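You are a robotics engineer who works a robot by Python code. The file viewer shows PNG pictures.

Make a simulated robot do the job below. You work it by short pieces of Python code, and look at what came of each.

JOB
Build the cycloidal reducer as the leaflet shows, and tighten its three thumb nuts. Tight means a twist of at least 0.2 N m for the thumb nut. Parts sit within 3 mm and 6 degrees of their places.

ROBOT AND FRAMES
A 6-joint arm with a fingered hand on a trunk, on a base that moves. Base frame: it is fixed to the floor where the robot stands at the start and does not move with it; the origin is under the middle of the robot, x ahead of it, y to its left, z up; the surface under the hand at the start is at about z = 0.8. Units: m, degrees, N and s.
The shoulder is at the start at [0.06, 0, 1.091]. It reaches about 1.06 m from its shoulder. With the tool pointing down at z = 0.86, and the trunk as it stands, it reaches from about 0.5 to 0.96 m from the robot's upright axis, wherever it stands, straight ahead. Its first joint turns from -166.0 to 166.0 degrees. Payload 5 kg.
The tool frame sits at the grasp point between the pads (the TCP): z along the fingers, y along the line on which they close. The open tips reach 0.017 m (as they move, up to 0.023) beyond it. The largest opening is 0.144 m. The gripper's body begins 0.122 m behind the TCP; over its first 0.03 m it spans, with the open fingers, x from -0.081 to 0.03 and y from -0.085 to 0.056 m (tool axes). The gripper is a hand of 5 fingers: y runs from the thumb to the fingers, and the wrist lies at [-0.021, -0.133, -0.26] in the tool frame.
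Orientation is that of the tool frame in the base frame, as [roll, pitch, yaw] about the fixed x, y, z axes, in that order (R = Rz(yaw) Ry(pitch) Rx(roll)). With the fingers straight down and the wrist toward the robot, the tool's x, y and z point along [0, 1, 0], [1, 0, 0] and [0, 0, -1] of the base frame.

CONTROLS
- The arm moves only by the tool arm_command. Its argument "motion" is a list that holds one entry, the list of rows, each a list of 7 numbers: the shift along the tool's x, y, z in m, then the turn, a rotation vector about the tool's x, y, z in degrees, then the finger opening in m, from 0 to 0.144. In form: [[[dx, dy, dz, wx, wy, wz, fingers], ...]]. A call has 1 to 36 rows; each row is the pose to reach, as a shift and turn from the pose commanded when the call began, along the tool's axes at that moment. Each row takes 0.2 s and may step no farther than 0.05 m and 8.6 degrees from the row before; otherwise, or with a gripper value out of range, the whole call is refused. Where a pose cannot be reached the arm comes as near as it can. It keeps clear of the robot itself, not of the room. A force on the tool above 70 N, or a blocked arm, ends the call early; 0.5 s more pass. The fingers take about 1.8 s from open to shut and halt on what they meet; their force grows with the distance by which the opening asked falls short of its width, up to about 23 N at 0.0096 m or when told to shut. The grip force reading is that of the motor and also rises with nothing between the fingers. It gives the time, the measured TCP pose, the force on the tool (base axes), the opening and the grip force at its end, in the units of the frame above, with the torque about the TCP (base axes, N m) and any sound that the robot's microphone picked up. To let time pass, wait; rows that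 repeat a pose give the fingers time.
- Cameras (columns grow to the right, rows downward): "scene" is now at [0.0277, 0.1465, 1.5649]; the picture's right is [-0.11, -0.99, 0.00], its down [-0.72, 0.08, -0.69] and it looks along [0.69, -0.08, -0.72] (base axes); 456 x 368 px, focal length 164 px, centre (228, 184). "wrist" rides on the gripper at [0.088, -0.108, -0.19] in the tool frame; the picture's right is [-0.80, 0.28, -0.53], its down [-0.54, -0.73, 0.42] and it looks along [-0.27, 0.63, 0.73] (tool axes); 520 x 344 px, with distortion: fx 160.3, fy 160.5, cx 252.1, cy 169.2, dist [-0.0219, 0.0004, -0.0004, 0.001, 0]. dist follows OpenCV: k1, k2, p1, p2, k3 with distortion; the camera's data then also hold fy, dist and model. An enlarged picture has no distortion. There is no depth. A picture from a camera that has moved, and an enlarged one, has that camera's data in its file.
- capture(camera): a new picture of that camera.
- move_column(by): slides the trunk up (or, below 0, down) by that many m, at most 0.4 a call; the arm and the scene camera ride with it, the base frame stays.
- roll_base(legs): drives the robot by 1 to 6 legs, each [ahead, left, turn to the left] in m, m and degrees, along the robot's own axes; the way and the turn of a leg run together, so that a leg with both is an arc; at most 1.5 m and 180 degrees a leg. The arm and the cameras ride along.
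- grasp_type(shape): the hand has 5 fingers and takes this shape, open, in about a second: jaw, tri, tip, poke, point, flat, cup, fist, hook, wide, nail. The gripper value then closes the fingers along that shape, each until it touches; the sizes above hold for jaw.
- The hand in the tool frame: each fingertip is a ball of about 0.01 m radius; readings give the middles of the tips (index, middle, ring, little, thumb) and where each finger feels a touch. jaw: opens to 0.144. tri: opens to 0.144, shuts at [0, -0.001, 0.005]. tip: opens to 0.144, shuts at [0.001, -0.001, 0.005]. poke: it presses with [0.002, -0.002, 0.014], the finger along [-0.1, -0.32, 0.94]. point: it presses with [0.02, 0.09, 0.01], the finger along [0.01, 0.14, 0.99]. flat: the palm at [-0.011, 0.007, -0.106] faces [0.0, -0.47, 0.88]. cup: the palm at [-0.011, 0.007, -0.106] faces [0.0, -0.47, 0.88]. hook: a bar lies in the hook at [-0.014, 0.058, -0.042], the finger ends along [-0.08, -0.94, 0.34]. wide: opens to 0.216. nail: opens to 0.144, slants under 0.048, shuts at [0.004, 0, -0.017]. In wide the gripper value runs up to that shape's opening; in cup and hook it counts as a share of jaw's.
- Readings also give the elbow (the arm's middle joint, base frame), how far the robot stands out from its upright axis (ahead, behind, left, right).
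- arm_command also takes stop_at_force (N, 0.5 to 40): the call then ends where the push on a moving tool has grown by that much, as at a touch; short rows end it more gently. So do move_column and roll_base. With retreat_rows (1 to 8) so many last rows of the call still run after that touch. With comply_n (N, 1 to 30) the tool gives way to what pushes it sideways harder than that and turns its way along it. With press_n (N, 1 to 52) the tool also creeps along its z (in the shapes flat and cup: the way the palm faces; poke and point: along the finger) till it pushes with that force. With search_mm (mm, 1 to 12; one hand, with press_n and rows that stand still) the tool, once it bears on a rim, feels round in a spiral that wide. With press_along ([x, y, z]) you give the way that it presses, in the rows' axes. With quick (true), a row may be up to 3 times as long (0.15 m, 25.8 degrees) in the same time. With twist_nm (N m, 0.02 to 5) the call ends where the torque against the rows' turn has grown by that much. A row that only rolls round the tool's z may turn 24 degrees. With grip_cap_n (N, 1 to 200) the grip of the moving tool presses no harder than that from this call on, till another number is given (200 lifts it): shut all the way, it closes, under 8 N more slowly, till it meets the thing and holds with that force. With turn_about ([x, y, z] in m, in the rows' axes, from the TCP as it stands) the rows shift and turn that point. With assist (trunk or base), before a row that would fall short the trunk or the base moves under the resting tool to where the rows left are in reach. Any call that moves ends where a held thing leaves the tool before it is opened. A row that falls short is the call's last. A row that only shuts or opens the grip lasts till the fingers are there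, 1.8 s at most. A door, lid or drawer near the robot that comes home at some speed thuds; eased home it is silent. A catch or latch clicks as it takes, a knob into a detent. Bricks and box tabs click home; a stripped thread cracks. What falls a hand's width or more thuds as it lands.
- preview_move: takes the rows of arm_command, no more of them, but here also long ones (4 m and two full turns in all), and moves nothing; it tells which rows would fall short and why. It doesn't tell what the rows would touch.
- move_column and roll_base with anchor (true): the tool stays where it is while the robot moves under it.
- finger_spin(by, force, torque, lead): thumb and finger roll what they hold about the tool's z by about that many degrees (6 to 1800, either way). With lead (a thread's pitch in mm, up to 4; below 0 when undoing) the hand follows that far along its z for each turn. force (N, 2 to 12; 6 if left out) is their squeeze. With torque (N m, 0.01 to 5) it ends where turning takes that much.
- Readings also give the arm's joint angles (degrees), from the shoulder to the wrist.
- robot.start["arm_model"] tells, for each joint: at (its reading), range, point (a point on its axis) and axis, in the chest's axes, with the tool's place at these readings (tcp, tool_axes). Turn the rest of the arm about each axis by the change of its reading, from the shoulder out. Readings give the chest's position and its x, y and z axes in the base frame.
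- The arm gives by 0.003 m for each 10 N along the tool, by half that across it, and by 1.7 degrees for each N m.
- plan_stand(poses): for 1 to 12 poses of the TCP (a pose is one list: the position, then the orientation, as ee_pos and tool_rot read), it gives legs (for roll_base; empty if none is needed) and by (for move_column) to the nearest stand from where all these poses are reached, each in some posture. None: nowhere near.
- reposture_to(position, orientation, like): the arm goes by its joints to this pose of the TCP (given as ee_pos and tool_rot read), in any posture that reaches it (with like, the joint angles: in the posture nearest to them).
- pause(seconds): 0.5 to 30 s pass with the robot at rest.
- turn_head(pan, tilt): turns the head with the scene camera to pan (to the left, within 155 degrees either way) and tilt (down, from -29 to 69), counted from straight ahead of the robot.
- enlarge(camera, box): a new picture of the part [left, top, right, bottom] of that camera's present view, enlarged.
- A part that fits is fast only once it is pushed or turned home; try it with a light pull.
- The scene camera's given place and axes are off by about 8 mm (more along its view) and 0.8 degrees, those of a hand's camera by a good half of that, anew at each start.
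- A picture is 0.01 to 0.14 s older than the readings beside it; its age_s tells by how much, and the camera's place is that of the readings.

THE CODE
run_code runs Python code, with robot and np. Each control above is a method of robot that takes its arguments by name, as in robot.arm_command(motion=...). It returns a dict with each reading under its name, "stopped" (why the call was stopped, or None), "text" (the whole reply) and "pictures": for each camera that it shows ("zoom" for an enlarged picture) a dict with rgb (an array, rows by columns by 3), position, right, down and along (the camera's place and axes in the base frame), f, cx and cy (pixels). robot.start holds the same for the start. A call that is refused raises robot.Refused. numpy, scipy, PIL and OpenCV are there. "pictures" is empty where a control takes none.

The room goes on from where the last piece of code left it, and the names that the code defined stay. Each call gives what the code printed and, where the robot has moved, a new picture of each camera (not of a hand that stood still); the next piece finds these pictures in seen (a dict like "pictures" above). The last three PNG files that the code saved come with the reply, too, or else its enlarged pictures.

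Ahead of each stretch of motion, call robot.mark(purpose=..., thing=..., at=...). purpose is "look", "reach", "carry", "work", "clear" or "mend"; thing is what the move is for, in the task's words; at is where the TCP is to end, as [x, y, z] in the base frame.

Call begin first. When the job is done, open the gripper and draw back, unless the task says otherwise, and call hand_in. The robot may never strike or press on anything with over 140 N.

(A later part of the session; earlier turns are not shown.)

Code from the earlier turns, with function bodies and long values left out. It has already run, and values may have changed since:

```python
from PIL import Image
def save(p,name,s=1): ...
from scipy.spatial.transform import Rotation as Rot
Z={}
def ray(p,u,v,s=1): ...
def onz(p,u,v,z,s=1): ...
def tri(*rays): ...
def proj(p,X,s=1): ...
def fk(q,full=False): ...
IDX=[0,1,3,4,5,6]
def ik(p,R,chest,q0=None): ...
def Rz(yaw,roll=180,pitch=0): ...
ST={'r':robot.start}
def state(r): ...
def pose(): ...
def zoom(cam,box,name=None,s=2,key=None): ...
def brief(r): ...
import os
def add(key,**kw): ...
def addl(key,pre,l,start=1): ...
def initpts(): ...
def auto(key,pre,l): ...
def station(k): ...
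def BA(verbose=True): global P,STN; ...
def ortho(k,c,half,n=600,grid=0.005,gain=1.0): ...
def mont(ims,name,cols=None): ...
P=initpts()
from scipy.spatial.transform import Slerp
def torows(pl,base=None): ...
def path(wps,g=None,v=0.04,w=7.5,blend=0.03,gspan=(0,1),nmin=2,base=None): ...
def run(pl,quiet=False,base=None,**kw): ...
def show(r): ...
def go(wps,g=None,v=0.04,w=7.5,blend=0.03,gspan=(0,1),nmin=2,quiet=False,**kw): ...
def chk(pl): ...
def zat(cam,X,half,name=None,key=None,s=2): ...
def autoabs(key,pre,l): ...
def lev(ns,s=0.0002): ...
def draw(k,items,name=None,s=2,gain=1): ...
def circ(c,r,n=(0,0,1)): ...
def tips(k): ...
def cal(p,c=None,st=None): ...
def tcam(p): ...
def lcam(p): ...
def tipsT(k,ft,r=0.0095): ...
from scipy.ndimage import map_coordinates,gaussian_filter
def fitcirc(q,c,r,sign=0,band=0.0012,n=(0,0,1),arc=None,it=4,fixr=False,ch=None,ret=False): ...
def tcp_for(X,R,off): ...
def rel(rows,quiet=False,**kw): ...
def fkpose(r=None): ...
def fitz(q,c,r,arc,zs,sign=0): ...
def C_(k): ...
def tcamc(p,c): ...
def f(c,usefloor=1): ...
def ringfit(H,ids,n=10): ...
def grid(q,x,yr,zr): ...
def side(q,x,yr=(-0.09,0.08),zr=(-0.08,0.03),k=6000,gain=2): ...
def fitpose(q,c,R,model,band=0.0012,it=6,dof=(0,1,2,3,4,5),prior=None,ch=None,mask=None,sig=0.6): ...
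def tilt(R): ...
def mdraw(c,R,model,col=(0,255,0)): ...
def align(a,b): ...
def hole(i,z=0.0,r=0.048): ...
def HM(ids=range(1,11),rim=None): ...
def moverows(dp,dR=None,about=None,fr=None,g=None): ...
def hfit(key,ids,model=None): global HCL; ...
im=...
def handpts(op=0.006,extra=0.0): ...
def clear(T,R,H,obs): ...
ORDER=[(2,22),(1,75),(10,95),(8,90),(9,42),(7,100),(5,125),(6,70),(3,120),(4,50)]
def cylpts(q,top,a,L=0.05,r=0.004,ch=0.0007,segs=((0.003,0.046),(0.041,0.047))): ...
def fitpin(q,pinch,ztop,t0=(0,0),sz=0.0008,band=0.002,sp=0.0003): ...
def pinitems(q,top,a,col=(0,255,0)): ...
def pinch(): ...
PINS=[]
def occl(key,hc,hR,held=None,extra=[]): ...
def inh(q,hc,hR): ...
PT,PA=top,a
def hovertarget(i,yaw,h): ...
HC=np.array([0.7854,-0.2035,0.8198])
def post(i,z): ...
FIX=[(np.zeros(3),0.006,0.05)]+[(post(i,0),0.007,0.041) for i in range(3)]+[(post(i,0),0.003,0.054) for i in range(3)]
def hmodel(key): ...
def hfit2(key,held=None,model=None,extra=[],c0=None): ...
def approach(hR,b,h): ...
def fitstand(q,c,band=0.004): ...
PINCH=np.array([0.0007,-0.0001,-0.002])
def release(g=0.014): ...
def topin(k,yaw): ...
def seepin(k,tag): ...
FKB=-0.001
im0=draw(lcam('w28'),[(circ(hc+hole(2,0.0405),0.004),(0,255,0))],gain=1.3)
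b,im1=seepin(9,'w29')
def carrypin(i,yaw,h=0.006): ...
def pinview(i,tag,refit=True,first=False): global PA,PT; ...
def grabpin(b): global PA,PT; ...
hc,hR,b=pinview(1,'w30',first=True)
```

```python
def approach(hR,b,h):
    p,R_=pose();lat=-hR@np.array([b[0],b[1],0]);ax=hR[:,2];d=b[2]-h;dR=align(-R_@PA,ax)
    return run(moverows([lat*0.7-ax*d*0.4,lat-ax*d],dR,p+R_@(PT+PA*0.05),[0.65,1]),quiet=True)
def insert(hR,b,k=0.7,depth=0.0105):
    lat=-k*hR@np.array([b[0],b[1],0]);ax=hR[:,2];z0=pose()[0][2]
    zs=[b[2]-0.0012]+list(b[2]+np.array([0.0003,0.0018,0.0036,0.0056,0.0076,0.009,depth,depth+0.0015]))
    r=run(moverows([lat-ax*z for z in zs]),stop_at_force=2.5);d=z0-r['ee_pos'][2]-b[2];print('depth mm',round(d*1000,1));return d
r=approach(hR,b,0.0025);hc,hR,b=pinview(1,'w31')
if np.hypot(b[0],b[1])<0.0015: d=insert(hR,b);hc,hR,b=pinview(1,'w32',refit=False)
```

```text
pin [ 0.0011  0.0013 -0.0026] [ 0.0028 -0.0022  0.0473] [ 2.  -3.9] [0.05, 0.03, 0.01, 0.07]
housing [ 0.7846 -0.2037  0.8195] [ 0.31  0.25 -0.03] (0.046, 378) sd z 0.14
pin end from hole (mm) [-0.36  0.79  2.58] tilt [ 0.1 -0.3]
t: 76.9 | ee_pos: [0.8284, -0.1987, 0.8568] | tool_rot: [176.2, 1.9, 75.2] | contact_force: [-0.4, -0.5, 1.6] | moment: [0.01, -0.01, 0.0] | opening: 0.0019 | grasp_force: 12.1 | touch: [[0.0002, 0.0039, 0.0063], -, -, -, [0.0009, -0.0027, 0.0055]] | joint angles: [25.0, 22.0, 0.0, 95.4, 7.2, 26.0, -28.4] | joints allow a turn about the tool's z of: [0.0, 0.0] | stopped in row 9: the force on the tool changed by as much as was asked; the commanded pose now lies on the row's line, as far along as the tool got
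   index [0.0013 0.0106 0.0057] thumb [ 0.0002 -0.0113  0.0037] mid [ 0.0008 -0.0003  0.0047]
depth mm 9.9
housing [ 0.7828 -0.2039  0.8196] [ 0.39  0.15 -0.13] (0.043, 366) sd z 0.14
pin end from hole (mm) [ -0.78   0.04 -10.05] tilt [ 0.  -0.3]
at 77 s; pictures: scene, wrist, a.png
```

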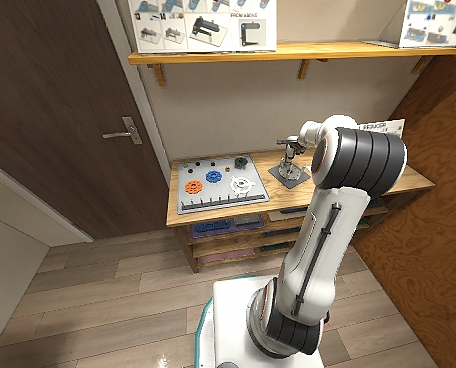

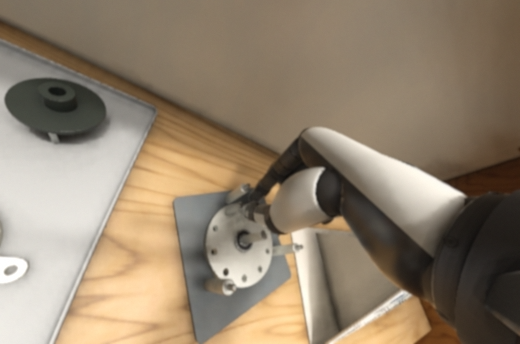

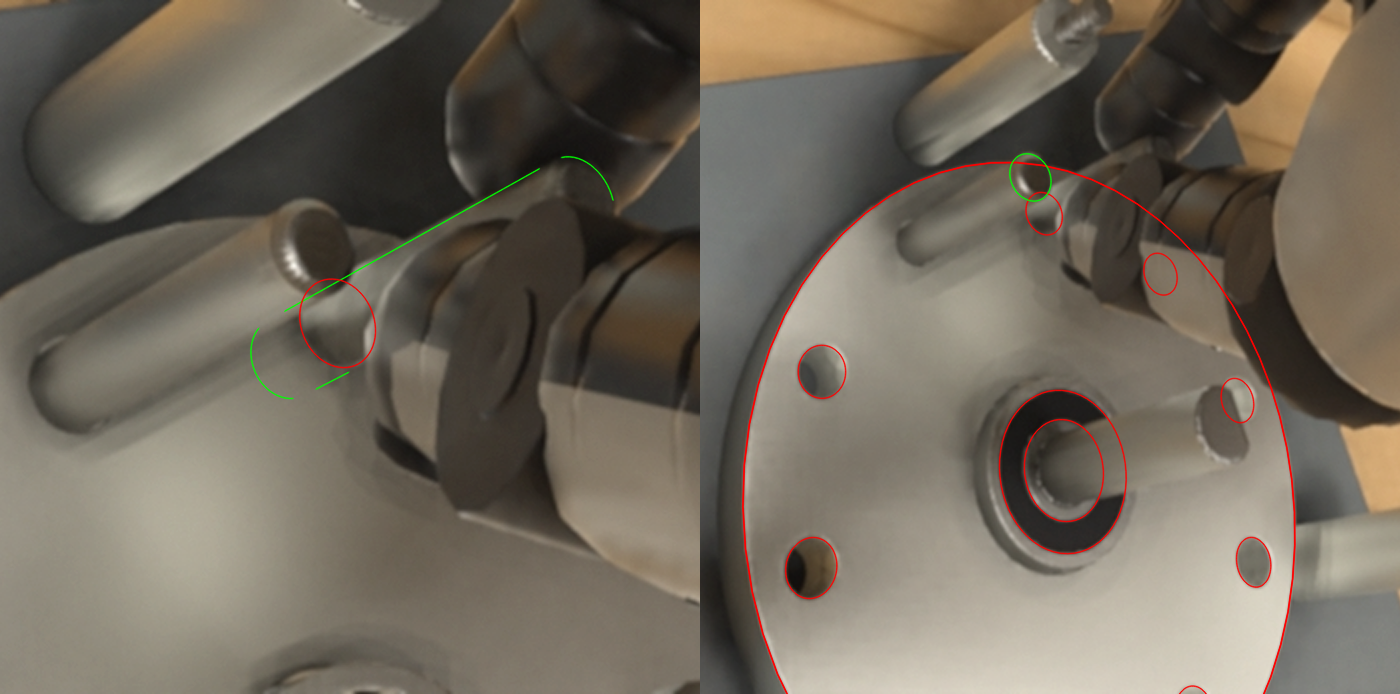

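```python
PA0=np.array([0.034,-0.078,1]);PA0/=np.linalg.norm(PA0);PAG=np.array([0.0,-0.078,1]);PAG/=np.linalg.norm(PAG)
PINCH=np.array([0.0007,0.0005,-0.0025])
def topin(k,yaw):
    p,R_=pose();Rg=Rz(yaw)@align(PAG,[0,0,1]);T=tcp_for(P[f'p{k}']*[1,1,0]+[0,0,0.856],Rg,PINCH)
    robot.mark(purpose='reach',thing='pin',at=list(T))
    up=np.array([p[0],p[1],0.914]);ov=np.array([T[0],T[1],0.908])
    pl=path([(p+[0,0,0.028],R_),(up+(ov-up)*0.04,R_),(ov,Rg),(T+[0,0,0.028],Rg),(T,Rg)],g=0.022,v=0.042,w=8,blend=0.022,gspan=(0.25,0.6));chk(pl);return run(pl,quiet=True)
def grabpin(b):
    global PT,PA
    d=b-PINCH;dz=np.clip(d[2],-0.003,0.002);d=d-PAG*(d[2]-dz)
    r=rel([[d[0],d[1],d[2],0,0,0,0.014],[d[0],d[1],d[2],0,0,0,0.0]],grip_cap_n=12)
    PT=np.array([0.0008,0.001,b[2]-d[2]]);PA=PA0.copy();t=r.get('touch')
    return bool(t) and t[0] is not None and t[4] is not None and r['fingertips'][0][1]-r['fingertips'][4][1]>0.0195
def fetch(prev,k,i,yaw,tag):
    r=release(0.013);PINS.append(prev)
    r=topin(k,float(np.clip(yaw,58,112)));b,im1=seepin(k,tag+'s');Image.fromarray(im1).save('b.png')
    if np.hypot(*(b-PINCH)[:2])>0.004: print('pin not where expected');return None
    if not grabpin(b): print('no grip');return None
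    carrypin(i,yaw,0.005);return pinview(i,tag,first=True)
out=fetch(1,8,10,95,'w33')
```

```text
n 12 end [  5.  -16.3 140.6  19.9  18.5 -35.9   0. ] min [  5. -20.  94.   2.  19. -36.   0.] max [ 24.9  21.2 140.6  19.9  31.9 -26.2   0. ]
pin top in tool [-1.14  1.12 -2.79] map error [ 0.8 -0.6  0.1]
t: 83.8 | ee_pos: [0.6327, 0.0681, 0.8533] | tool_rot: [175.7, 0.2, 94.8] | contact_force: [-0.1, 0.6, -1.1] | moment: [-0.01, 0.0, 0.0] | opening: 0.0067 | grasp_force: 12.1 | touch: [[0.0013, 0.0042, 0.0047], -, -, -, [0.0012, -0.004, 0.0035]] | joint angles: [5.0, -16.1, 0.0, 140.3, 18.5, 18.6, -34.6] | joints allow a turn about the tool's z of: [0.0, 0.0]
   index [0.0018 0.0113 0.0044] thumb [-0.0004 -0.013   0.0033] mid [ 0.0007 -0.0009  0.0039]
n 14 end [ 32.4  26.6  87.   27.8  43.2 -74.7   0. ] min [  5. -19.  83.  10.  21. -75.   0.] max [ 32.4  26.6 139.1  27.8  48.6 -30.9   0. ]
t: 87.7 | ee_pos: [0.8274, -0.2292, 0.872] | tool_rot: [175.5, 1.9, 95.1] | contact_force: [0.4, -0.2, -0.6] | moment: [0.0, 0.0, 0.01] | opening: 0.0057 | grasp_force: 11.9 | touch: [[0.0004, 0.0051, 0.0052], -, -, -, [0.0004, -0.0031, 0.0042]] | joint angles: [32.6, 26.7, 0.0, 86.7, 27.9, 43.7, -75.2] | joints allow a turn about the tool's z of: [20.0, -70.0]
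   index [0.0025 0.0122 0.0049] thumb [-0.0002 -0.0118  0.004 ] mid [0.0011 0.0002 0.0044]
pin [ 0.0003  0.0021 -0.003 ] [ 0.0015 -0.0046  0.0466] [ 1.4 -7.7] [0.08, 0.09, 0.01, 0.08]
housing [ 0.7849 -0.2034  0.8201] [ 0.15  0.09 -0.02] (0.052, 523) sd z 0.1
pin end from hole (mm) [-0.55 -2.89  5.2 ] tilt [-3.  -0.9]
at 88 s; pictures: scene, wrist, b.png, a.png
```

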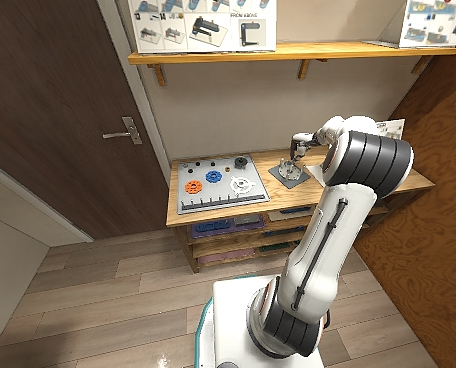

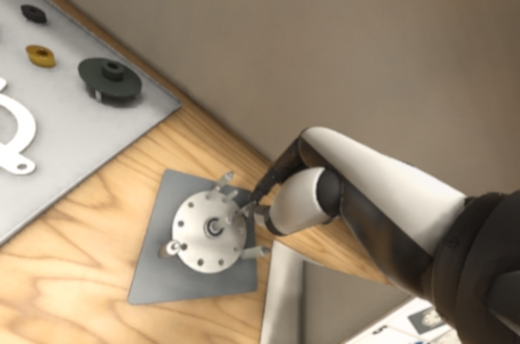

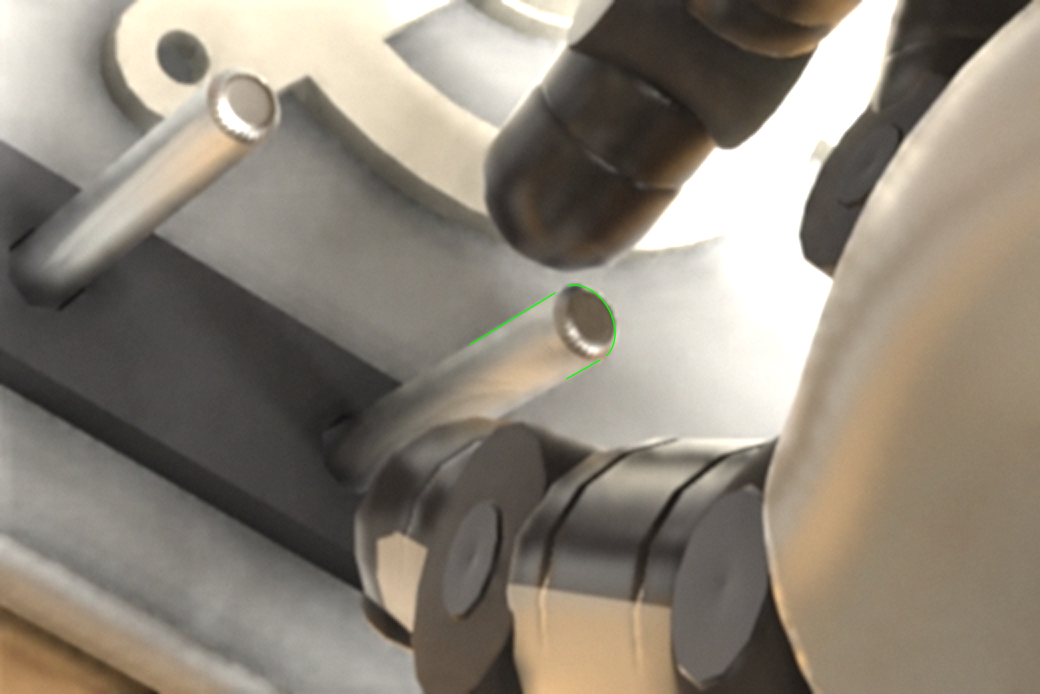

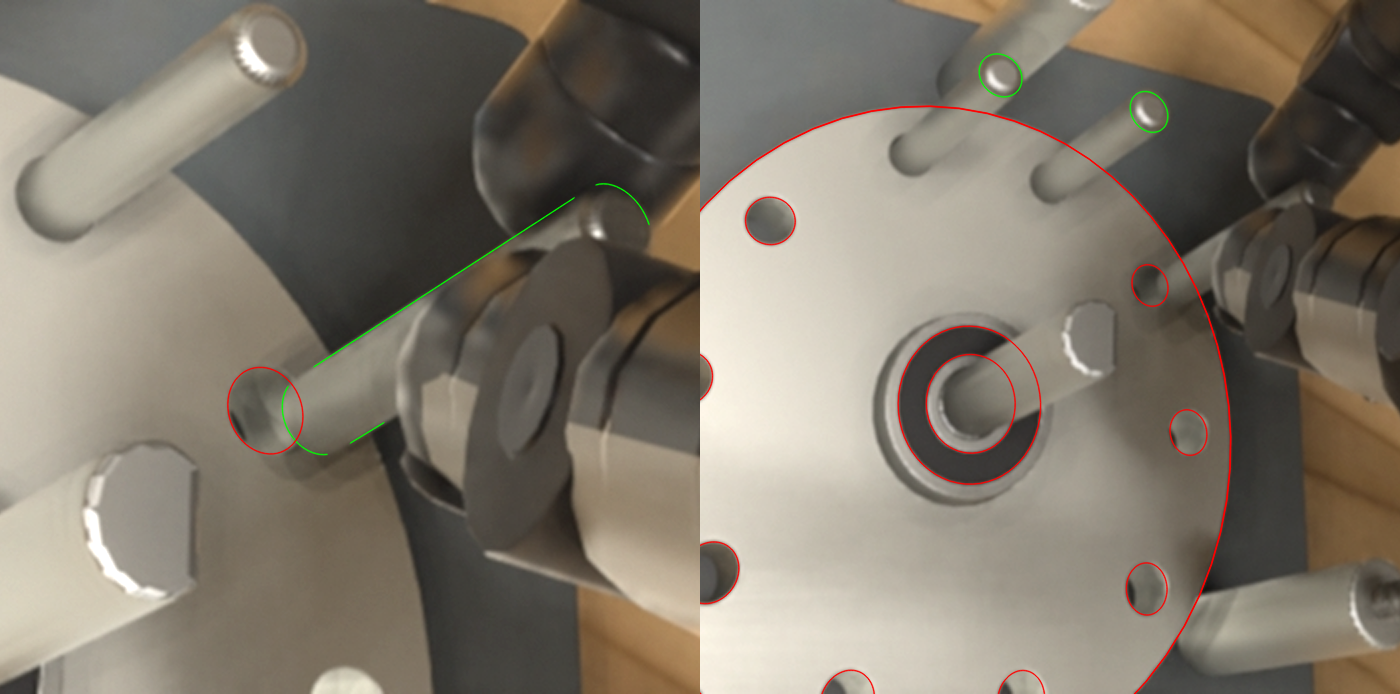

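```python
PAG=np.array([0,0,1.]);PA0=np.array([0.032,-0.082,1]);PA0/=np.linalg.norm(PA0);PINCH=np.array([0.0007,0.0,-0.0025])
hc,hR,b=out
r=approach(hR,b,0.0025);hc,hR,b=pinview(10,'w34')
if np.hypot(b[0],b[1])<0.0015: d=insert(hR,b);hc,hR,b=pinview(10,'w35',refit=False)
```

```text
pin [ 0.0007  0.0016 -0.0038] [ 0.0019 -0.0051  0.0457] [ 1.4 -7.7] [0.06, 0.06, 0.03, 0.12]
housing [ 0.7845 -0.2035  0.8199] [ 0.16  0.19 -0.09] (0.053, 491) sd z 0.11
pin end from hole (mm) [0.07 0.51 3.6 ] tilt [ 0.2 -0.1]
t: 91.2 | ee_pos: [0.8263, -0.2277, 0.8571] | tool_rot: [172.3, 1.3, 95.0] | contact_force: [-0.4, -0.5, 1.1] | moment: [0.0, 0.03, -0.01] | opening: 0.0056 | grasp_force: 12.4 | touch: [[0.0009, 0.0046, 0.0052], -, -, -, [0.001, -0.0027, 0.0052]] | joint angles: [33.5, 26.3, 0.0, 90.9, 38.2, 40.2, -83.7] | joints allow a turn about the tool's z of: [20.0, -80.0] | stopped in row 9: the force on the tool changed by as much as was asked; the commanded pose now lies on the row's line, as far along as the tool got
   index [0.0024 0.0109 0.0052] thumb [ 0.0003 -0.012   0.0029] mid [ 0.0013 -0.0006  0.004 ]
depth mm 8.6
housing [ 0.785  -0.2045  0.8204] [ 0.17  0.14 -0.08] (0.041, 438) sd z 0.11
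pin end from hole (mm) [ 0.19  0.77 -9.12] tilt [ 0.1 -0.1]
at 91 s; pictures: scene, wrist, a.png
```

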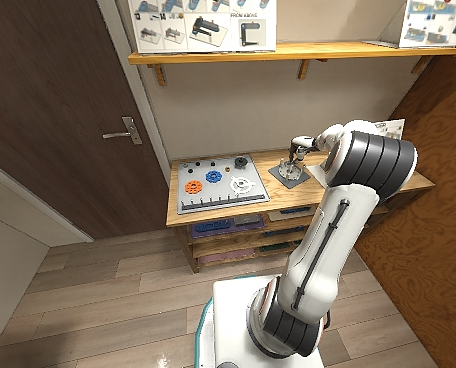

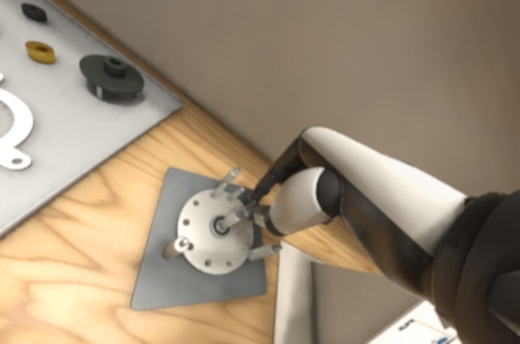

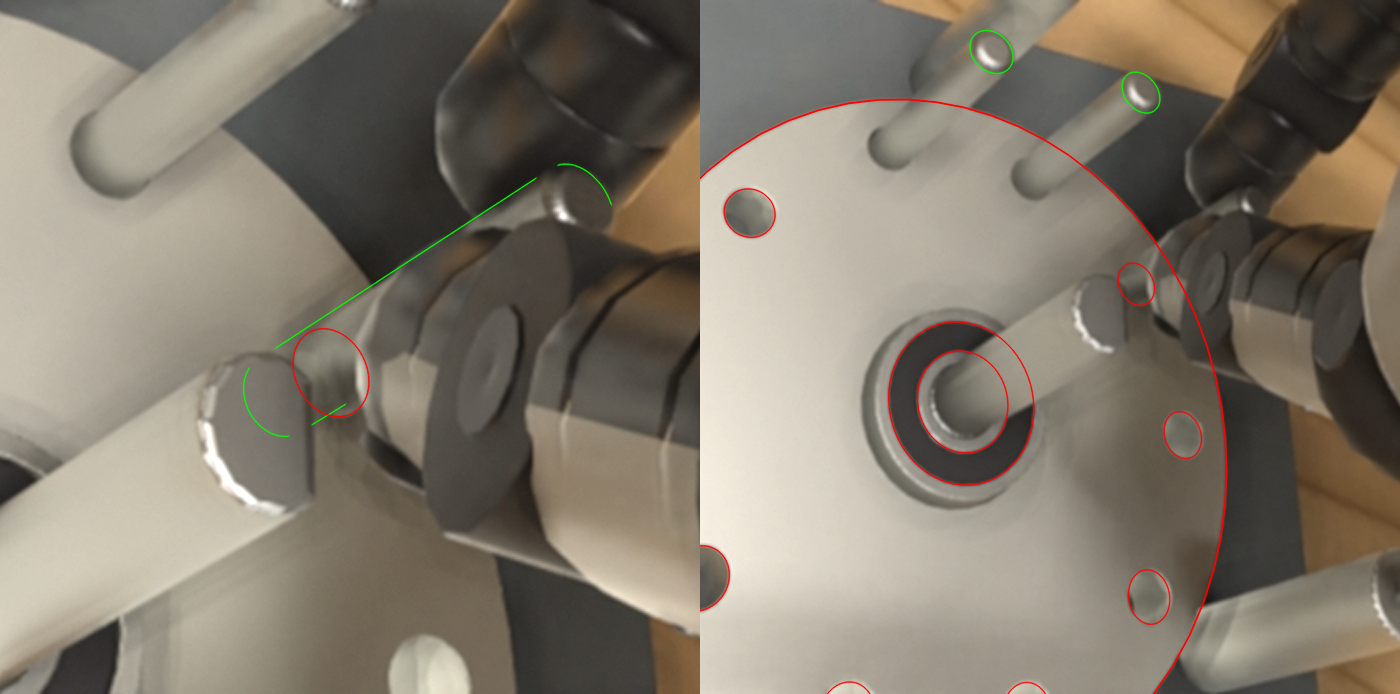

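```python
o1,a1=ray(C_('l0'),60,323,2);_,a2=ray(C_('l0'),905,207,2);n=np.cross(a1,a2)
for uv in((100,108),(853,15)):
    o,d=ray(C_('l2'),*uv,2);print('top corner',o+d*((o1-o)@n)/(d@n))
print('bottom',onz(C_('l2'),60,733,0.801,2),onz(C_('l2'),737,607,0.801,2),'foot corner',onz(C_('s9a'),657,421,0.801,2))
for i,y in ORDER[3:]:
    Rp=Rz(y)@align(PA0,[0,0,1]);T=tcp_for(HC+hole(i,-0.01),Rp,[0.002,-0.003,0.047]);q_,e=ik(T,Rp,np.array(ST['r']['chest position']),ST['r']['joint angles'])
    print(i,y,q_.round(0),'wrist',(T+Rp@[-0.021,-0.133,-0.26]).round(3),'little side',(T+Rp@[-0.082,0.02,-0.12]).round(3))
```

```text
top corner [ 0.7888 -0.327   1.0678]
top corner [ 0.8659 -0.775   1.0529]
bottom [ 0.6527 -0.3583  0.801 ] [ 0.7008 -0.7709  0.801 ] foot corner [ 0.8362 -0.328   0.801 ]
8 90 [ 36.  22.   0.  97.  33.  38. -78.] wrist [ 0.622 -0.264  1.106] little side [ 0.786 -0.329  0.981]
9 42 [ 21.  22.   0.  96. -49.  35.  46.] wrist [ 0.693 -0.141  1.106] little side [ 0.754 -0.306  0.981]
7 100 [ 39.  20.   0.  99.  36.  47. -94.] wrist [ 0.6   -0.276  1.106] little side [ 0.773 -0.312  0.981]
5 125 [  38.   23.    0.   94.   30.   67. -117.] wrist [ 0.624 -0.28   1.106] little side [ 0.796 -0.24   0.981]
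6 70 [ 29.  10.   0. 113.  12.  19. -29.] wrist [ 0.588 -0.169  1.106] little side [ 0.72  -0.287  0.981]
3 120 [  32.   26.    0.   91.   32.   60. -106.] wrist [ 0.667 -0.245  1.106] little side [ 0.842 -0.22   0.981]
4 50 [ 16.  11.   0. 111. -50.  30.  50.] wrist [ 0.638 -0.071  1.106] little side [ 0.721 -0.226  0.981]
at 91 s; pictures: none, as the robot has not moved
```

```python
fs=sorted(os.listdir('.'));print(len(fs),[f for f in fs if 'zoom' not in f and not f.startswith('z_')])
f=[f for f in fs if 'wrist' in f][5];im=Image.open(f);print(f,im.info)
```

```text
38 ['.link', '.mark', '.new', '.shown', 'a.png', 'b.png', 'c.png', 'now.json', 'pics', 'printed.txt']
Traceback (most recent call last):
  File "code69", line 2, in <module>
    f=[f for f in fs if 'wrist' in f][5];im=Image.open(f);print(f,im.info)
      ~~~~~~~~~~~~~~~~~~~~~~~~~~~~~~~^^^
IndexError: list index out of range
at 91 s; pictures: none, as the robot has not moved
```

```python
zoom('wrist',[270,215,470,344],'a.png',key='w36l');zoom('scene',[285,100,365,165],'b.png',key='s36l');None
```

```text
at 91 s; pictures: a.png, b.png
```

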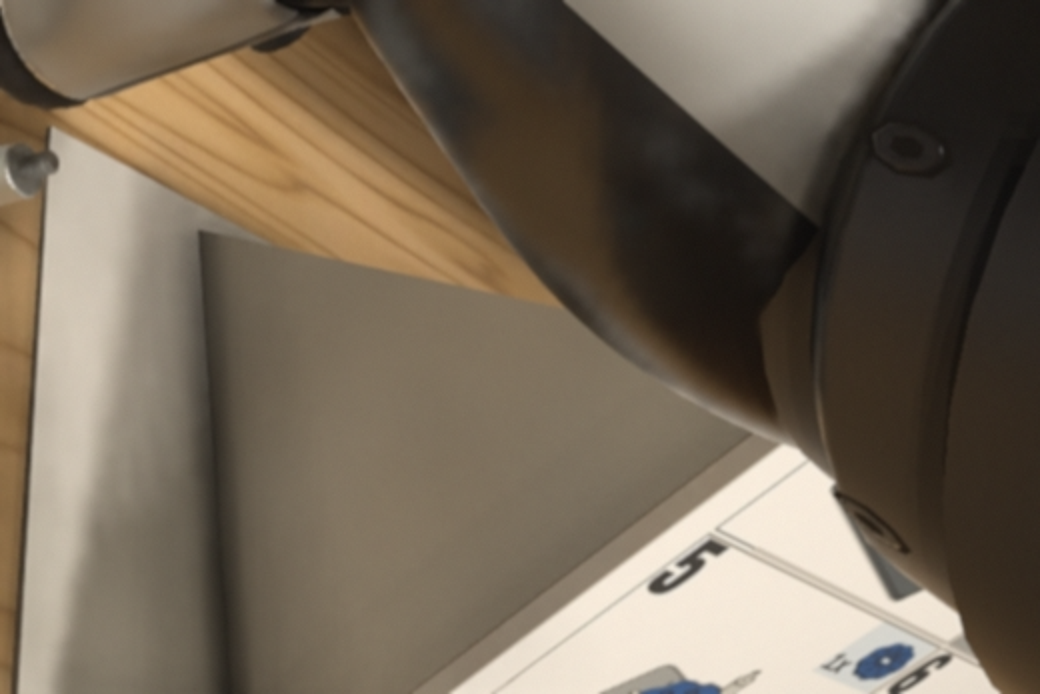

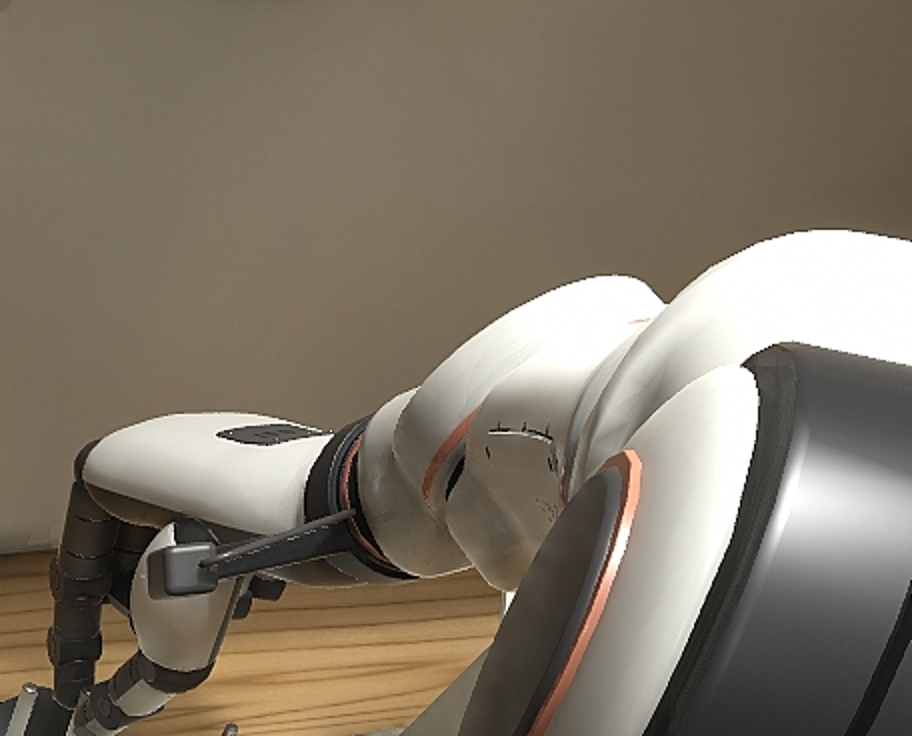

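```python
X5,e=tri(ray(lcam('w36l'),717,531,2),ray(C_('l2'),101,370,2));print(X5,e)
X6,e=tri(ray(lcam('w36l'),950,647,2),ray(C_('l2'),283,343,2));print(X6,e)
b1=onz(C_('l2'),60,733,0.802,2);b2=onz(C_('l2'),737,607,0.802,2);n=np.cross(b2-b1,X5-b1);n/=np.linalg.norm(n);print(n,(X6-b1)@n)
LC=[]
for uv in((100,108),(853,15)):
    o,d=ray(C_('l2'),*uv,2);LC.append(o+d*((b1-o)@n)/(d@n))
print(LC,b1)
def leaf(T,R):
    """room between the hand's bounding surface and the leaflet's face"""
    Hh=[(x,y,z) for x in(-0.082,) for y,z in((0.03,-0.06),(0.056,-0.12),(0.056,-0.152),(0,-0.12),(-0.04,-0.13),(-0.085,-0.152),(-0.085,-0.184),(-0.03,-0.184),(0.01,-0.17))]
    Hh=[(*h,0) for h in Hh]+[(-0.021,-0.1,-0.2,0.05),(-0.021,-0.133,-0.26,0.06),(-0.021,-0.115,-0.23,0.055)]
    Hh=np.array(Hh);X=T+Hh[:,:3]@R.T
    G=np.array([b1+(LC[0]-b1)*s+(b2-b1)*t for s in np.linspace(0,1,50) for t in np.linspace(0,0.3,20)])
    d=np.linalg.norm(X[:,None]-G[None],axis=2).min(1)-Hh[:,3];return round(d.min()*1000)
print('now',leaf(*pose()))
for i in(8,9,7,5,6,3):
    print(i,[(y,leaf(tcp_for(HC+hole(i,-0.01),Rz(y)@align(PA0,[0,0,1]),[0.002,-0.003,0.047]),Rz(y)@align(PA0,[0,0,1]))) for y in(40,60,70,80,90,100,110,125)])
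```

```text
[ 0.7356 -0.3477  0.9645] [0.00046272466056505965, 0.0004627246605654571]
[ 0.7473 -0.4455  0.9644] [0.000598539625974167, 0.000598539625974312]
[-0.8817 -0.1028  0.4605] -0.00029352894694017757
[array([ 0.7874, -0.3258,  1.0686]), array([ 0.8352, -0.7326,  1.0692])] [ 0.6519 -0.3574  0.802 ]
now 20
8 [(40, 3), (60, 12), (70, 16), (80, 10), (90, 5), (100, 6), (110, 8), (125, 8)]
9 [(40, 12), (60, 20), (70, 14), (80, 20), (90, 13), (100, 2), (110, 14), (125, 2)]
7 [(40, 27), (60, 10), (70, 9), (80, 20), (90, 21), (100, 19), (110, 17), (125, 9)]
5 [(40, 77), (60, 65), (70, 64), (80, 68), (90, 76), (100, 75), (110, 68), (125, 55)]
6 [(40, 54), (60, 36), (70, 36), (80, 39), (90, 47), (100, 47), (110, 44), (125, 33)]
3 [(40, 93), (60, 90), (70, 95), (80, 98), (90, 97), (100, 90), (110, 75), (125, 55)]
at 91 s; pictures: none, as the robot has not moved
```

```python
from scipy.spatial import cKDTree
LG=cKDTree(np.array([b1+(LC[0]-b1)*s+(b2-b1)*t for s in np.linspace(0,1,100) for t in np.linspace(0,0.3,40)]))
HB=[(x,y,z,0) for x in(-0.084,-0.05,0,0.034) for y in np.linspace(-0.085,0.056,15) for z in np.linspace(-0.19,-0.05,15) if not(y<-0.03 and z>-0.11) and not(y>0.03 and z<-0.16)]
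HB=np.array(HB+[(-0.021,-0.133+0.45*t,-0.26+0.89*t,0.06 if t<0.04 else 0.05) for t in np.linspace(-0.05,0.08,14)]+[(0.088,-0.108,-0.19,0.025)])
def leaf(T,R): return round(((LG.query(T+HB[:,:3]@R.T)[0]-HB[:,3]).min())*1000)
def pa(lean): 
    a=np.array([np.tan(np.radians(lean+1.8)),-0.082,1]);return a/np.linalg.norm(a)
H=handpts(0.006,0.003);print('now',leaf(*pose()))
done=[2,1,10]
for i,y0 in ORDER[3:]:
    for lean in(0,12):
        a=pa(lean);row=[]
        for y in range(y0-20,y0+21,10):
            R=Rz(y)@align(a,[0,0,1]);T=tcp_for(hole(i,0.04),R,np.array([0.001,0,0.005])-a*0.008)
            row.append((y,round(1000*clear(T,R,H,FIX+[(hole(j),0.004,0.04) for j in done])),min(leaf(T+HC+[0,0,z],R) for z in(0,0.025,0.05,0.08))))
        print(i,lean,row)
    done.append(i)
```

```text
now 16
8 0 [(70, 5, 1), (80, 7, 1), (90, 9, 1), (100, 8, 0), (110, 6, 1)]
8 12 [(70, 5, 12), (80, 7, 16), (90, 9, 13), (100, 8, 10), (110, 6, 10)]
9 0 [(22, 0, 9), (32, 1, 2), (42, 3, 1), (52, 5, 1), (62, 1, 2)]
9 12 [(22, 1, 13), (32, 0, 10), (42, 0, 12), (52, 3, 19), (62, 2, 24)]
7 0 [(80, 0, 4), (90, 3, 9), (100, 7, 14), (110, 8, 10), (120, 5, 2)]
7 12 [(80, 2, 25), (90, 5, 27), (100, 7, 27), (110, 4, 23), (120, 3, 22)]
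5 0 [(105, 3, 68), (115, 6, 57), (125, 9, 42), (135, 8, 32), (145, 6, 26)]
5 12 [(105, 3, 81), (115, 6, 78), (125, 8, 69), (135, 8, 55), (145, 6, 47)]
6 0 [(50, 2, 34), (60, 6, 29), (70, 9, 28), (80, 6, 31), (90, 4, 36)]
6 12 [(50, 4, 43), (60, 7, 40), (70, 5, 41), (80, 3, 48), (90, 3, 54)]
3 0 [(100, 7, 85), (110, 10, 71), (120, 13, 58), (130, 13, 48), (140, 8, 26)]
3 12 [(100, 8, 104), (110, 11, 97), (120, 13, 83), (130, 14, 71), (140, 12, 62)]
4 0 [(30, 4, 93), (40, 7, 83), (50, 8, 77), (60, 4, 75), (70, 0, 75)]
4 12 [(30, 6, 98), (40, 10, 90), (50, 6, 87), (60, 2, 88), (70, -2, 93)]
at 91 s; pictures: none, as the robot has not moved
```

```python
def best(i,done,zt=0.04):
    out=[]
    for lean in(0,8,14,20):
        a=pa(lean)
        for y in range(25,136,5):
            R=Rz(y)@align(a,[0,0,1]);T=tcp_for(hole(i,zt),R,np.array([0.001,0,0.005])-a*0.008)
            c=round(1000*clear(T,R,H,FIX+[(hole(j),0.004,0.04) for j in done]),1);l=min(leaf(T+HC+[0,0,z],R) for z in(0,0.025,0.05,0.08));out.append((min(c,l/3),c,l,lean,y))
    return [o[1:] for o in sorted(out,reverse=True)[:4]]
for i,done in((8,[1,2,10]),(9,[1,2,10,8]),(9,[1,2,10]),(8,[1,2,10,9]),(7,[8])): print(i,done,best(i,done),'\n   early',best(i,done,0.044))
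```

```text
8 [1, 2, 10] [(np.float64(7.7), 24, 20, 85), (np.float64(8.8), 23, 20, 90), (np.float64(9.7), 21, 20, 95), (np.float64(6.7), 24, 20, 80)] 
   early [(np.float64(8.8), 23, 20, 90), (np.float64(7.7), 23, 20, 85), (np.float64(9.7), 21, 20, 95), (np.float64(6.7), 23, 20, 80)]
9 [1, 2, 10, 8] [(np.float64(4.2), 13, 8, 55), (np.float64(3.7), 10, 8, 50), (np.float64(3.2), 25, 14, 55), (np.float64(2.8), 27, 14, 60)] 
   early [(np.float64(4.2), 23, 14, 55), (np.float64(4.2), 12, 8, 55), (np.float64(3.4), 20, 14, 50), (np.float64(5.1), 9, 8, 50)]
9 [1, 2, 10] [(np.float64(10.1), 30, 14, 70), (np.float64(9.6), 29, 14, 75), (np.float64(8.7), 35, 20, 75), (np.float64(7.7), 26, 14, 80)] 
   early [(np.float64(11.4), 29, 14, 70), (np.float64(10.0), 28, 14, 75), (np.float64(9.3), 34, 20, 75), (np.float64(9.1), 27, 14, 65)]
8 [1, 2, 10, 9] [(np.float64(3.2), 20, 20, 120), (np.float64(2.1), 19, 20, 115), (np.float64(3.2), 6, 14, 120), (np.float64(1.8), 14, 20, 125)] 
   early [(np.float64(3.2), 19, 20, 120), (np.float64(2.7), 18, 20, 115), (np.float64(3.2), 7, 14, 120), (np.float64(2.3), 12, 14, 115)]
7 [8] [(np.float64(8.1), 22, 8, 100), (np.float64(7.1), 21, 8, 105), (np.float64(7.0), 30, 14, 95), (np.float64(6.7), 29, 14, 100)] 
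   early [(np.float64(8.4), 29, 14, 100), (np.float64(7.4), 38, 20, 95), (np.float64(8.2), 22, 8, 100), (np.float64(7.1), 30, 14, 95)]
at 91 s; pictures: none, as the robot has not moved
```

```python
def setlean(lean):
    global PAG,PA0,PINCH
    PAG=np.array([np.sin(np.radians(lean)),0,np.cos(np.radians(lean))]);PA0=pa(lean);PINCH=np.array([0.0007,0,0.005])-PAG*0.0075
def chk(pl):
    q=np.array(ST['r']['joint angles'],float);ch=np.array(ST['r']['chest position']);Q=[np.r_[q[IDX],0]]
    for p,R,g in pl:
        q,e=ik(p,R,ch,q);Q.append(np.r_[q[IDX],e])
    Q=np.array(Q);lf=min(leaf(p,R) for p,R,g in pl);print('n',len(pl),'end',Q[-1].round(0),'j4max',Q[:,2].max().round(),'j6min',Q[:,4].min().round(),'step',np.abs(np.diff(Q,axis=0)).max().round(),'leaflet',lf)
    assert Q[:,6].max()<1 and lf>=8 and np.abs(np.diff(Q,axis=0)).max()<30
def grabpin(b):
    global PT,PA
    d=b-PINCH;da=d@PAG;dz=np.clip(da,-0.003,0.002);d=d-PAG*(da-dz)
    r=rel([[d[0],d[1],d[2],0,0,0,0.014],[d[0],d[1],d[2],0,0,0,0.0]],grip_cap_n=12)
    PT=b-d+[0,0.0008,0];PA=PA0.copy();t=r.get('touch')
    return bool(t) and t[0] is not None and t[4] is not None and r['fingertips'][0][1]-r['fingertips'][4][1]>0.0195
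def fetch(prev,k,i,yaw,tag,lean=0,py=None):
    if prev not in PINS: release(0.013);PINS.append(prev)
    setlean(lean)
    r=topin(k,py or float(np.clip(yaw,58,112)));b,im1=seepin(k,tag+'s');Image.fromarray(im1).save('b.png')
    if np.hypot(*(b-PINCH)[:2])>0.004: print('pin not where expected');return None
    if not grabpin(b): print('no grip');return None
    carrypin(i,yaw,0.005);return pinview(i,tag,first=True)
out=fetch(10,7,8,88,'w37',lean=18)
```

```text
n 14 end [-20. -10. 134. -62.  42.  43.   0.] j4max 134.0 j6min 26.0 step 18.0 leaflet 16
pin top in tool [-4.38 -0.08  0.45] map error [-0.5 -0.3  0.4]
t: 98.1 | ee_pos: [0.6293, 0.1094, 0.8519] | tool_rot: [179.9, 18.1, 87.9] | contact_force: [1.0, 0.1, 0.5] | moment: [0.01, 0.01, 0.0] | opening: 0.0046 | grasp_force: 11.8 | touch: [[0.0022, 0.0033, 0.0045], -, -, -, [0.0002, -0.0052, 0.0036]] | joint angles: [-19.8, -10.4, 0.0, 134.8, -62.2, 41.3, 43.1] | joints allow a turn about the tool's z of: [190.0, -10.0]
   index [0.0018 0.0102 0.0044] thumb [-0.0001 -0.0126  0.0035] mid [ 0.0008 -0.0012  0.004 ]
n 15 end [ 28.  15. 105.   8.  18. -49.   0.] j4max 135.0 j6min 18.0 step 9.0 leaflet 24
t: 101.6 | ee_pos: [0.773, -0.2507, 0.8707] | tool_rot: [175.3, 19.6, 87.0] | contact_force: [-0.1, 0.1, -0.1] | moment: [-0.01, 0.01, 0.01] | opening: 0.0046 | grasp_force: 12.0 | touch: [[0.0017, 0.002, 0.0049], -, -, -, [0.0022, -0.0055, 0.0044]] | joint angles: [28.6, 14.6, 0.0, 105.5, 9.5, 17.4, -49.4] | joints allow a turn about the tool's z of: [0.0, 0.0]
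   index [0.0018 0.0102 0.0044] thumb [-0.0001 -0.0126  0.0035] mid [ 0.0008 -0.0012  0.004 ]
pin [-0.0013 -0.     -0.0041] [ 0.0162 -0.0041  0.0426] [20.1 -4.7] [0.07, 0.02, 0.04, 0.07]
housing [ 0.785  -0.2036  0.8207] [ 0.09  0.12 -0.02] (0.08, 495) sd z 0.1
pin end from hole (mm) [-3.7   1.08  4.3 ] tilt [-0.2  0.8]
at 102 s; pictures: scene, wrist, b.png, a.png
```

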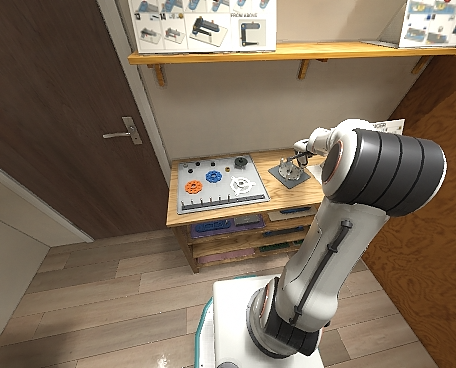

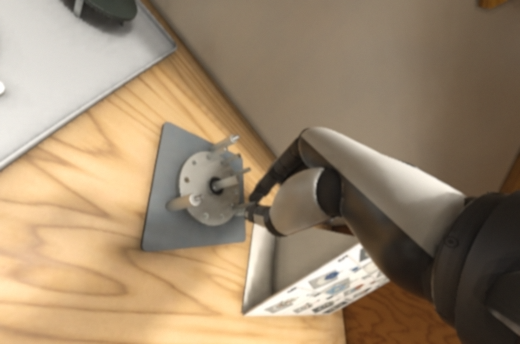

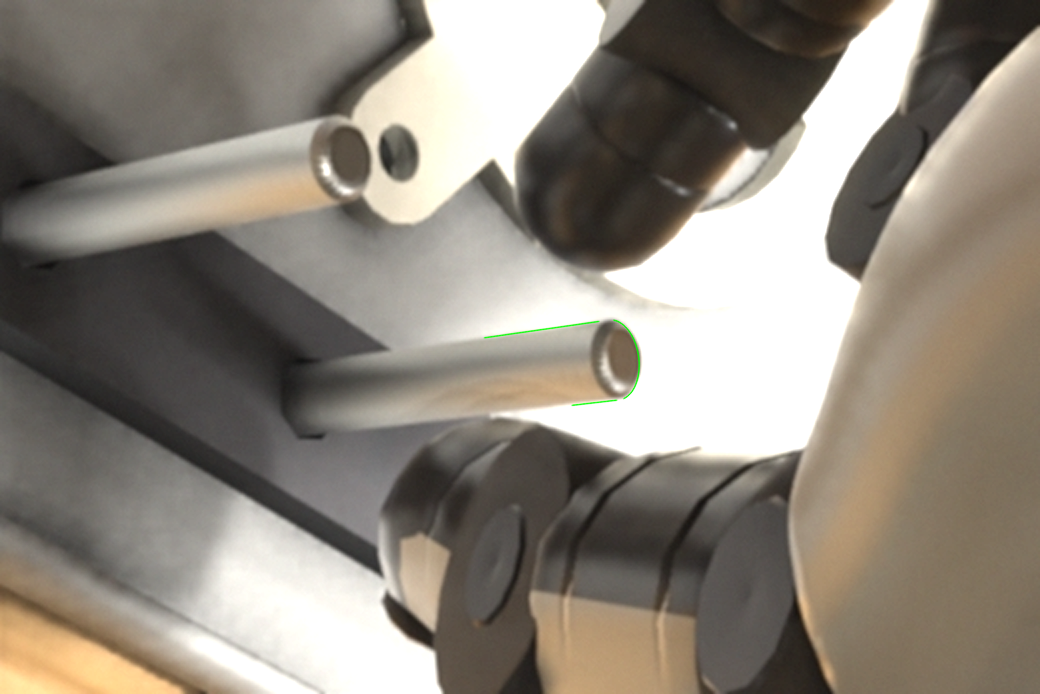

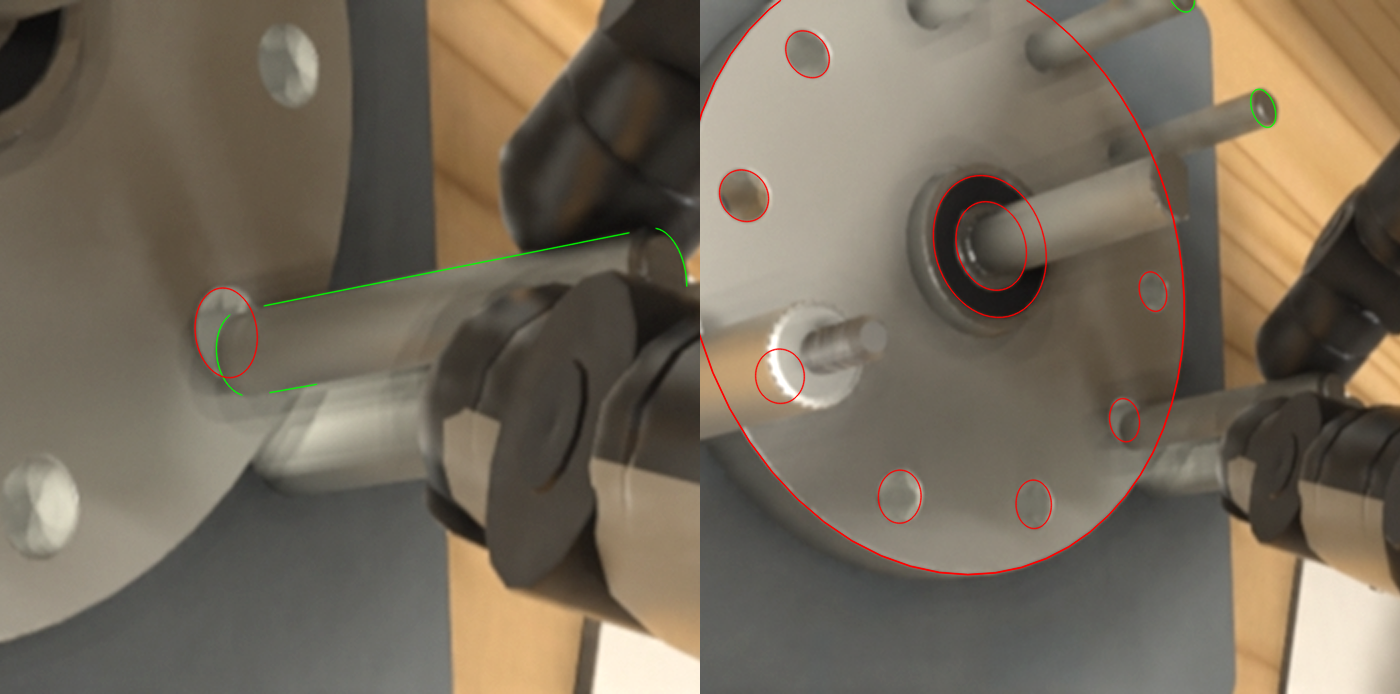

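```python
def pinch():
    t=ST['r']['touch'];f=np.array(ST['r']['fingertips']);a=(np.array(t[0],float)+np.array(t[4],float))/2;b=(f[0]+f[4])/2+[0,0.0005,0.0003]
    return 0.5*(a+b)
def finish(i,out,tag):
    hc,hR,b=out
    if np.hypot(b[0],b[1])>0.0012 or b[2]<0.001:
        approach(hR,b,0.0025);hc,hR,b=pinview(i,tag+'a')
    if np.hypot(b[0],b[1])<0.0016:
        d=insert(hR,b,k=0.8);return (d,)+pinview(i,tag+'b',refit=False)
    return (None,hc,hR,b)
res=finish(8,out,'w38')
```

```text
pin [-0.0013 -0.     -0.0041] [ 0.0162 -0.0041  0.0425] [20.1 -4.7] [0.07, 0.02, 0.05, 0.07]
housing [ 0.7842 -0.2043  0.8192] [ 0.03  0.04 -0.07] (0.076, 477) sd z 0.1
pin end from hole (mm) [0.08 1.2  3.16] tilt [-0.4  0.1]
t: 104.2 | ee_pos: [0.7775, -0.2519, 0.8675] | tool_rot: [175.4, 20.4, 87.0] | contact_force: [0.5, 0.6, 0.3] | moment: [-0.01, 0.0, -0.03] | opening: 0.0046 | grasp_force: 12.1 | touch: [[0.002, 0.0033, 0.0049], -, -, -, [0.0002, -0.0053, 0.0036]] | joint angles: [28.1, 15.1, 0.0, 105.1, 6.6, 16.9, -46.5] | joints allow a turn about the tool's z of: [0.0, 0.0] | stopped in row 3: the force on the tool changed by as much as was asked; the commanded pose now lies on the row's line, as far along as the tool got
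   index [0.0018 0.0102 0.0044] thumb [-0.0001 -0.0126  0.0035] mid [ 0.0008 -0.0012  0.004 ]
depth mm -2.7
housing [ 0.7859 -0.2045  0.819 ] [-0.    0.04 -0.1 ] (0.069, 479) sd z 0.09
pin end from hole (mm) [-0.18  0.11  2.77] tilt [-0.4  0.2]
at 104 s; pictures: scene, wrist, a.png
```

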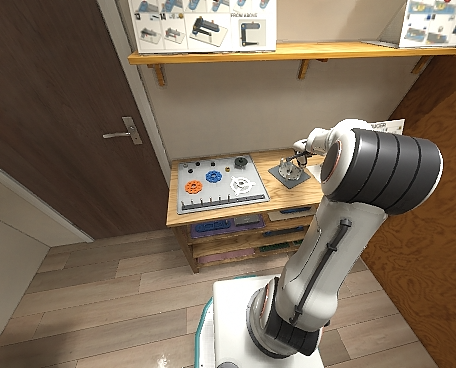

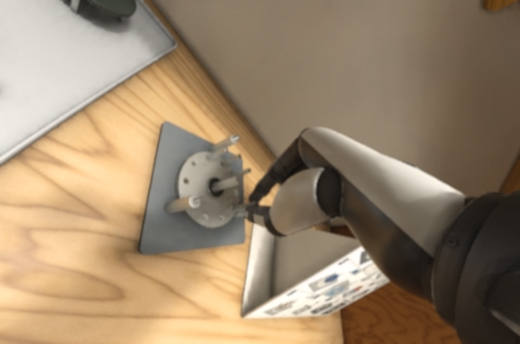

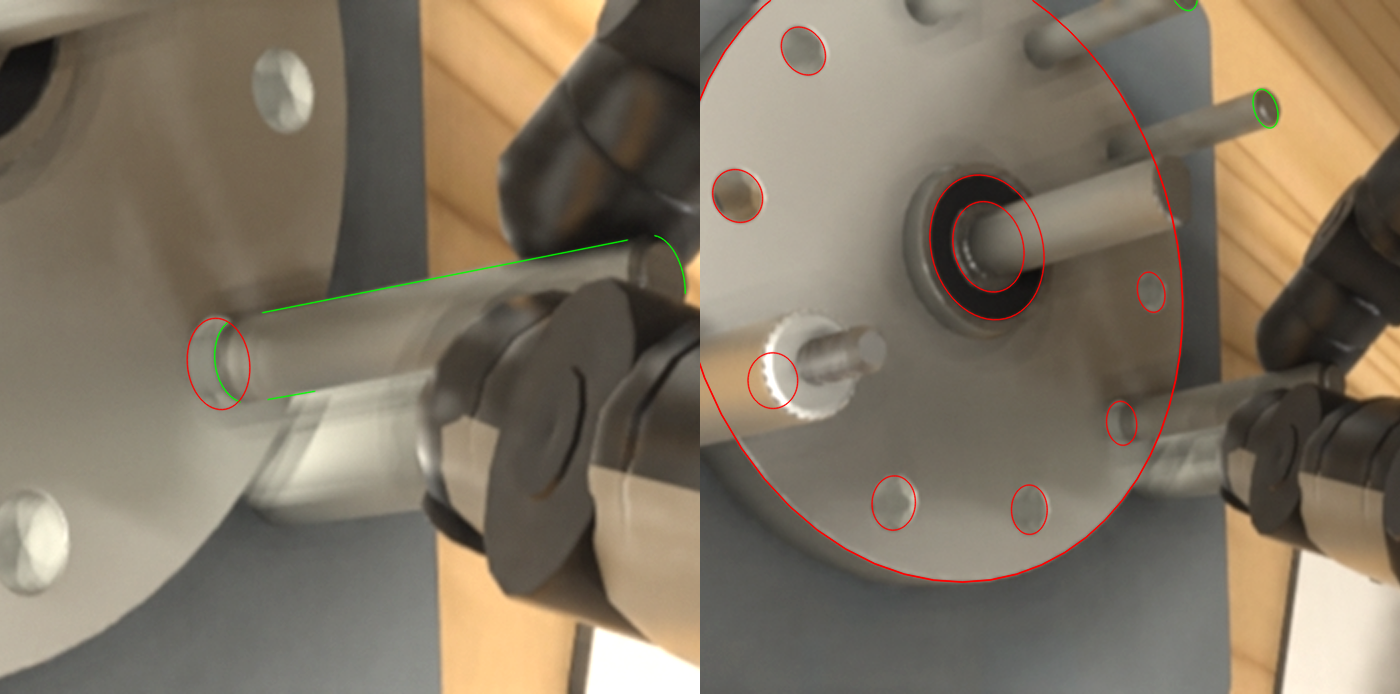

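```python
_,hc,hR,b=res;p,R_=pose();q=lcam('w38bp');bot=p+R_@(PT+PA*0.05);v=bot-q['position'];v/=np.linalg.norm(v);vh=hR.T@v;print(vh)
zat('scene',HC+[0,-0.02,0.02],19,key='s38');qs=C_('s38')
sc,sR,e,sd=fitpose(qs,HC-[0,0,0.0008],np.eye(3),HM((3,4,6,7))+[((0,0,0.0041),0.01353,1),((0,0,0),0.058,0,[(100,200)])],band=0.002,dof=(0,1));print(sc,e)
qh=inh(qs,sc,sR);ah=hR.T@R_@PA;th=hR.T@(p+R_@PT-hc);it=[]
for s,col in((0,(0,255,0)),(b[2]/-vh[2],(255,0,0))):
    X,O,tag=cylpts(qh,th+vh*s,ah,segs=((0.03,0.049),(0.03,0.049)));it+=[(X[tag==k],col) for k in(0,1,2)]
u,v_=proj(qh,hole(8,0.01),5)[0].astype(int)
mont([draw(qh,it+[(circ(hole(j),0.0043),(0,128,255)) for j in(6,7,8,9)],s=5,gain=1.4)[v_-350:v_+350,u-350:u+350],draw(qh,[],s=5,gain=1.4)[v_-350:v_+350,u-350:u+350]],'a.png')
```

```text
[ 0.4421 -0.5822 -0.6824]
[ 0.7846 -0.2042  0.819 ] (0.08, 291)
at 104 s; pictures: a.png
```

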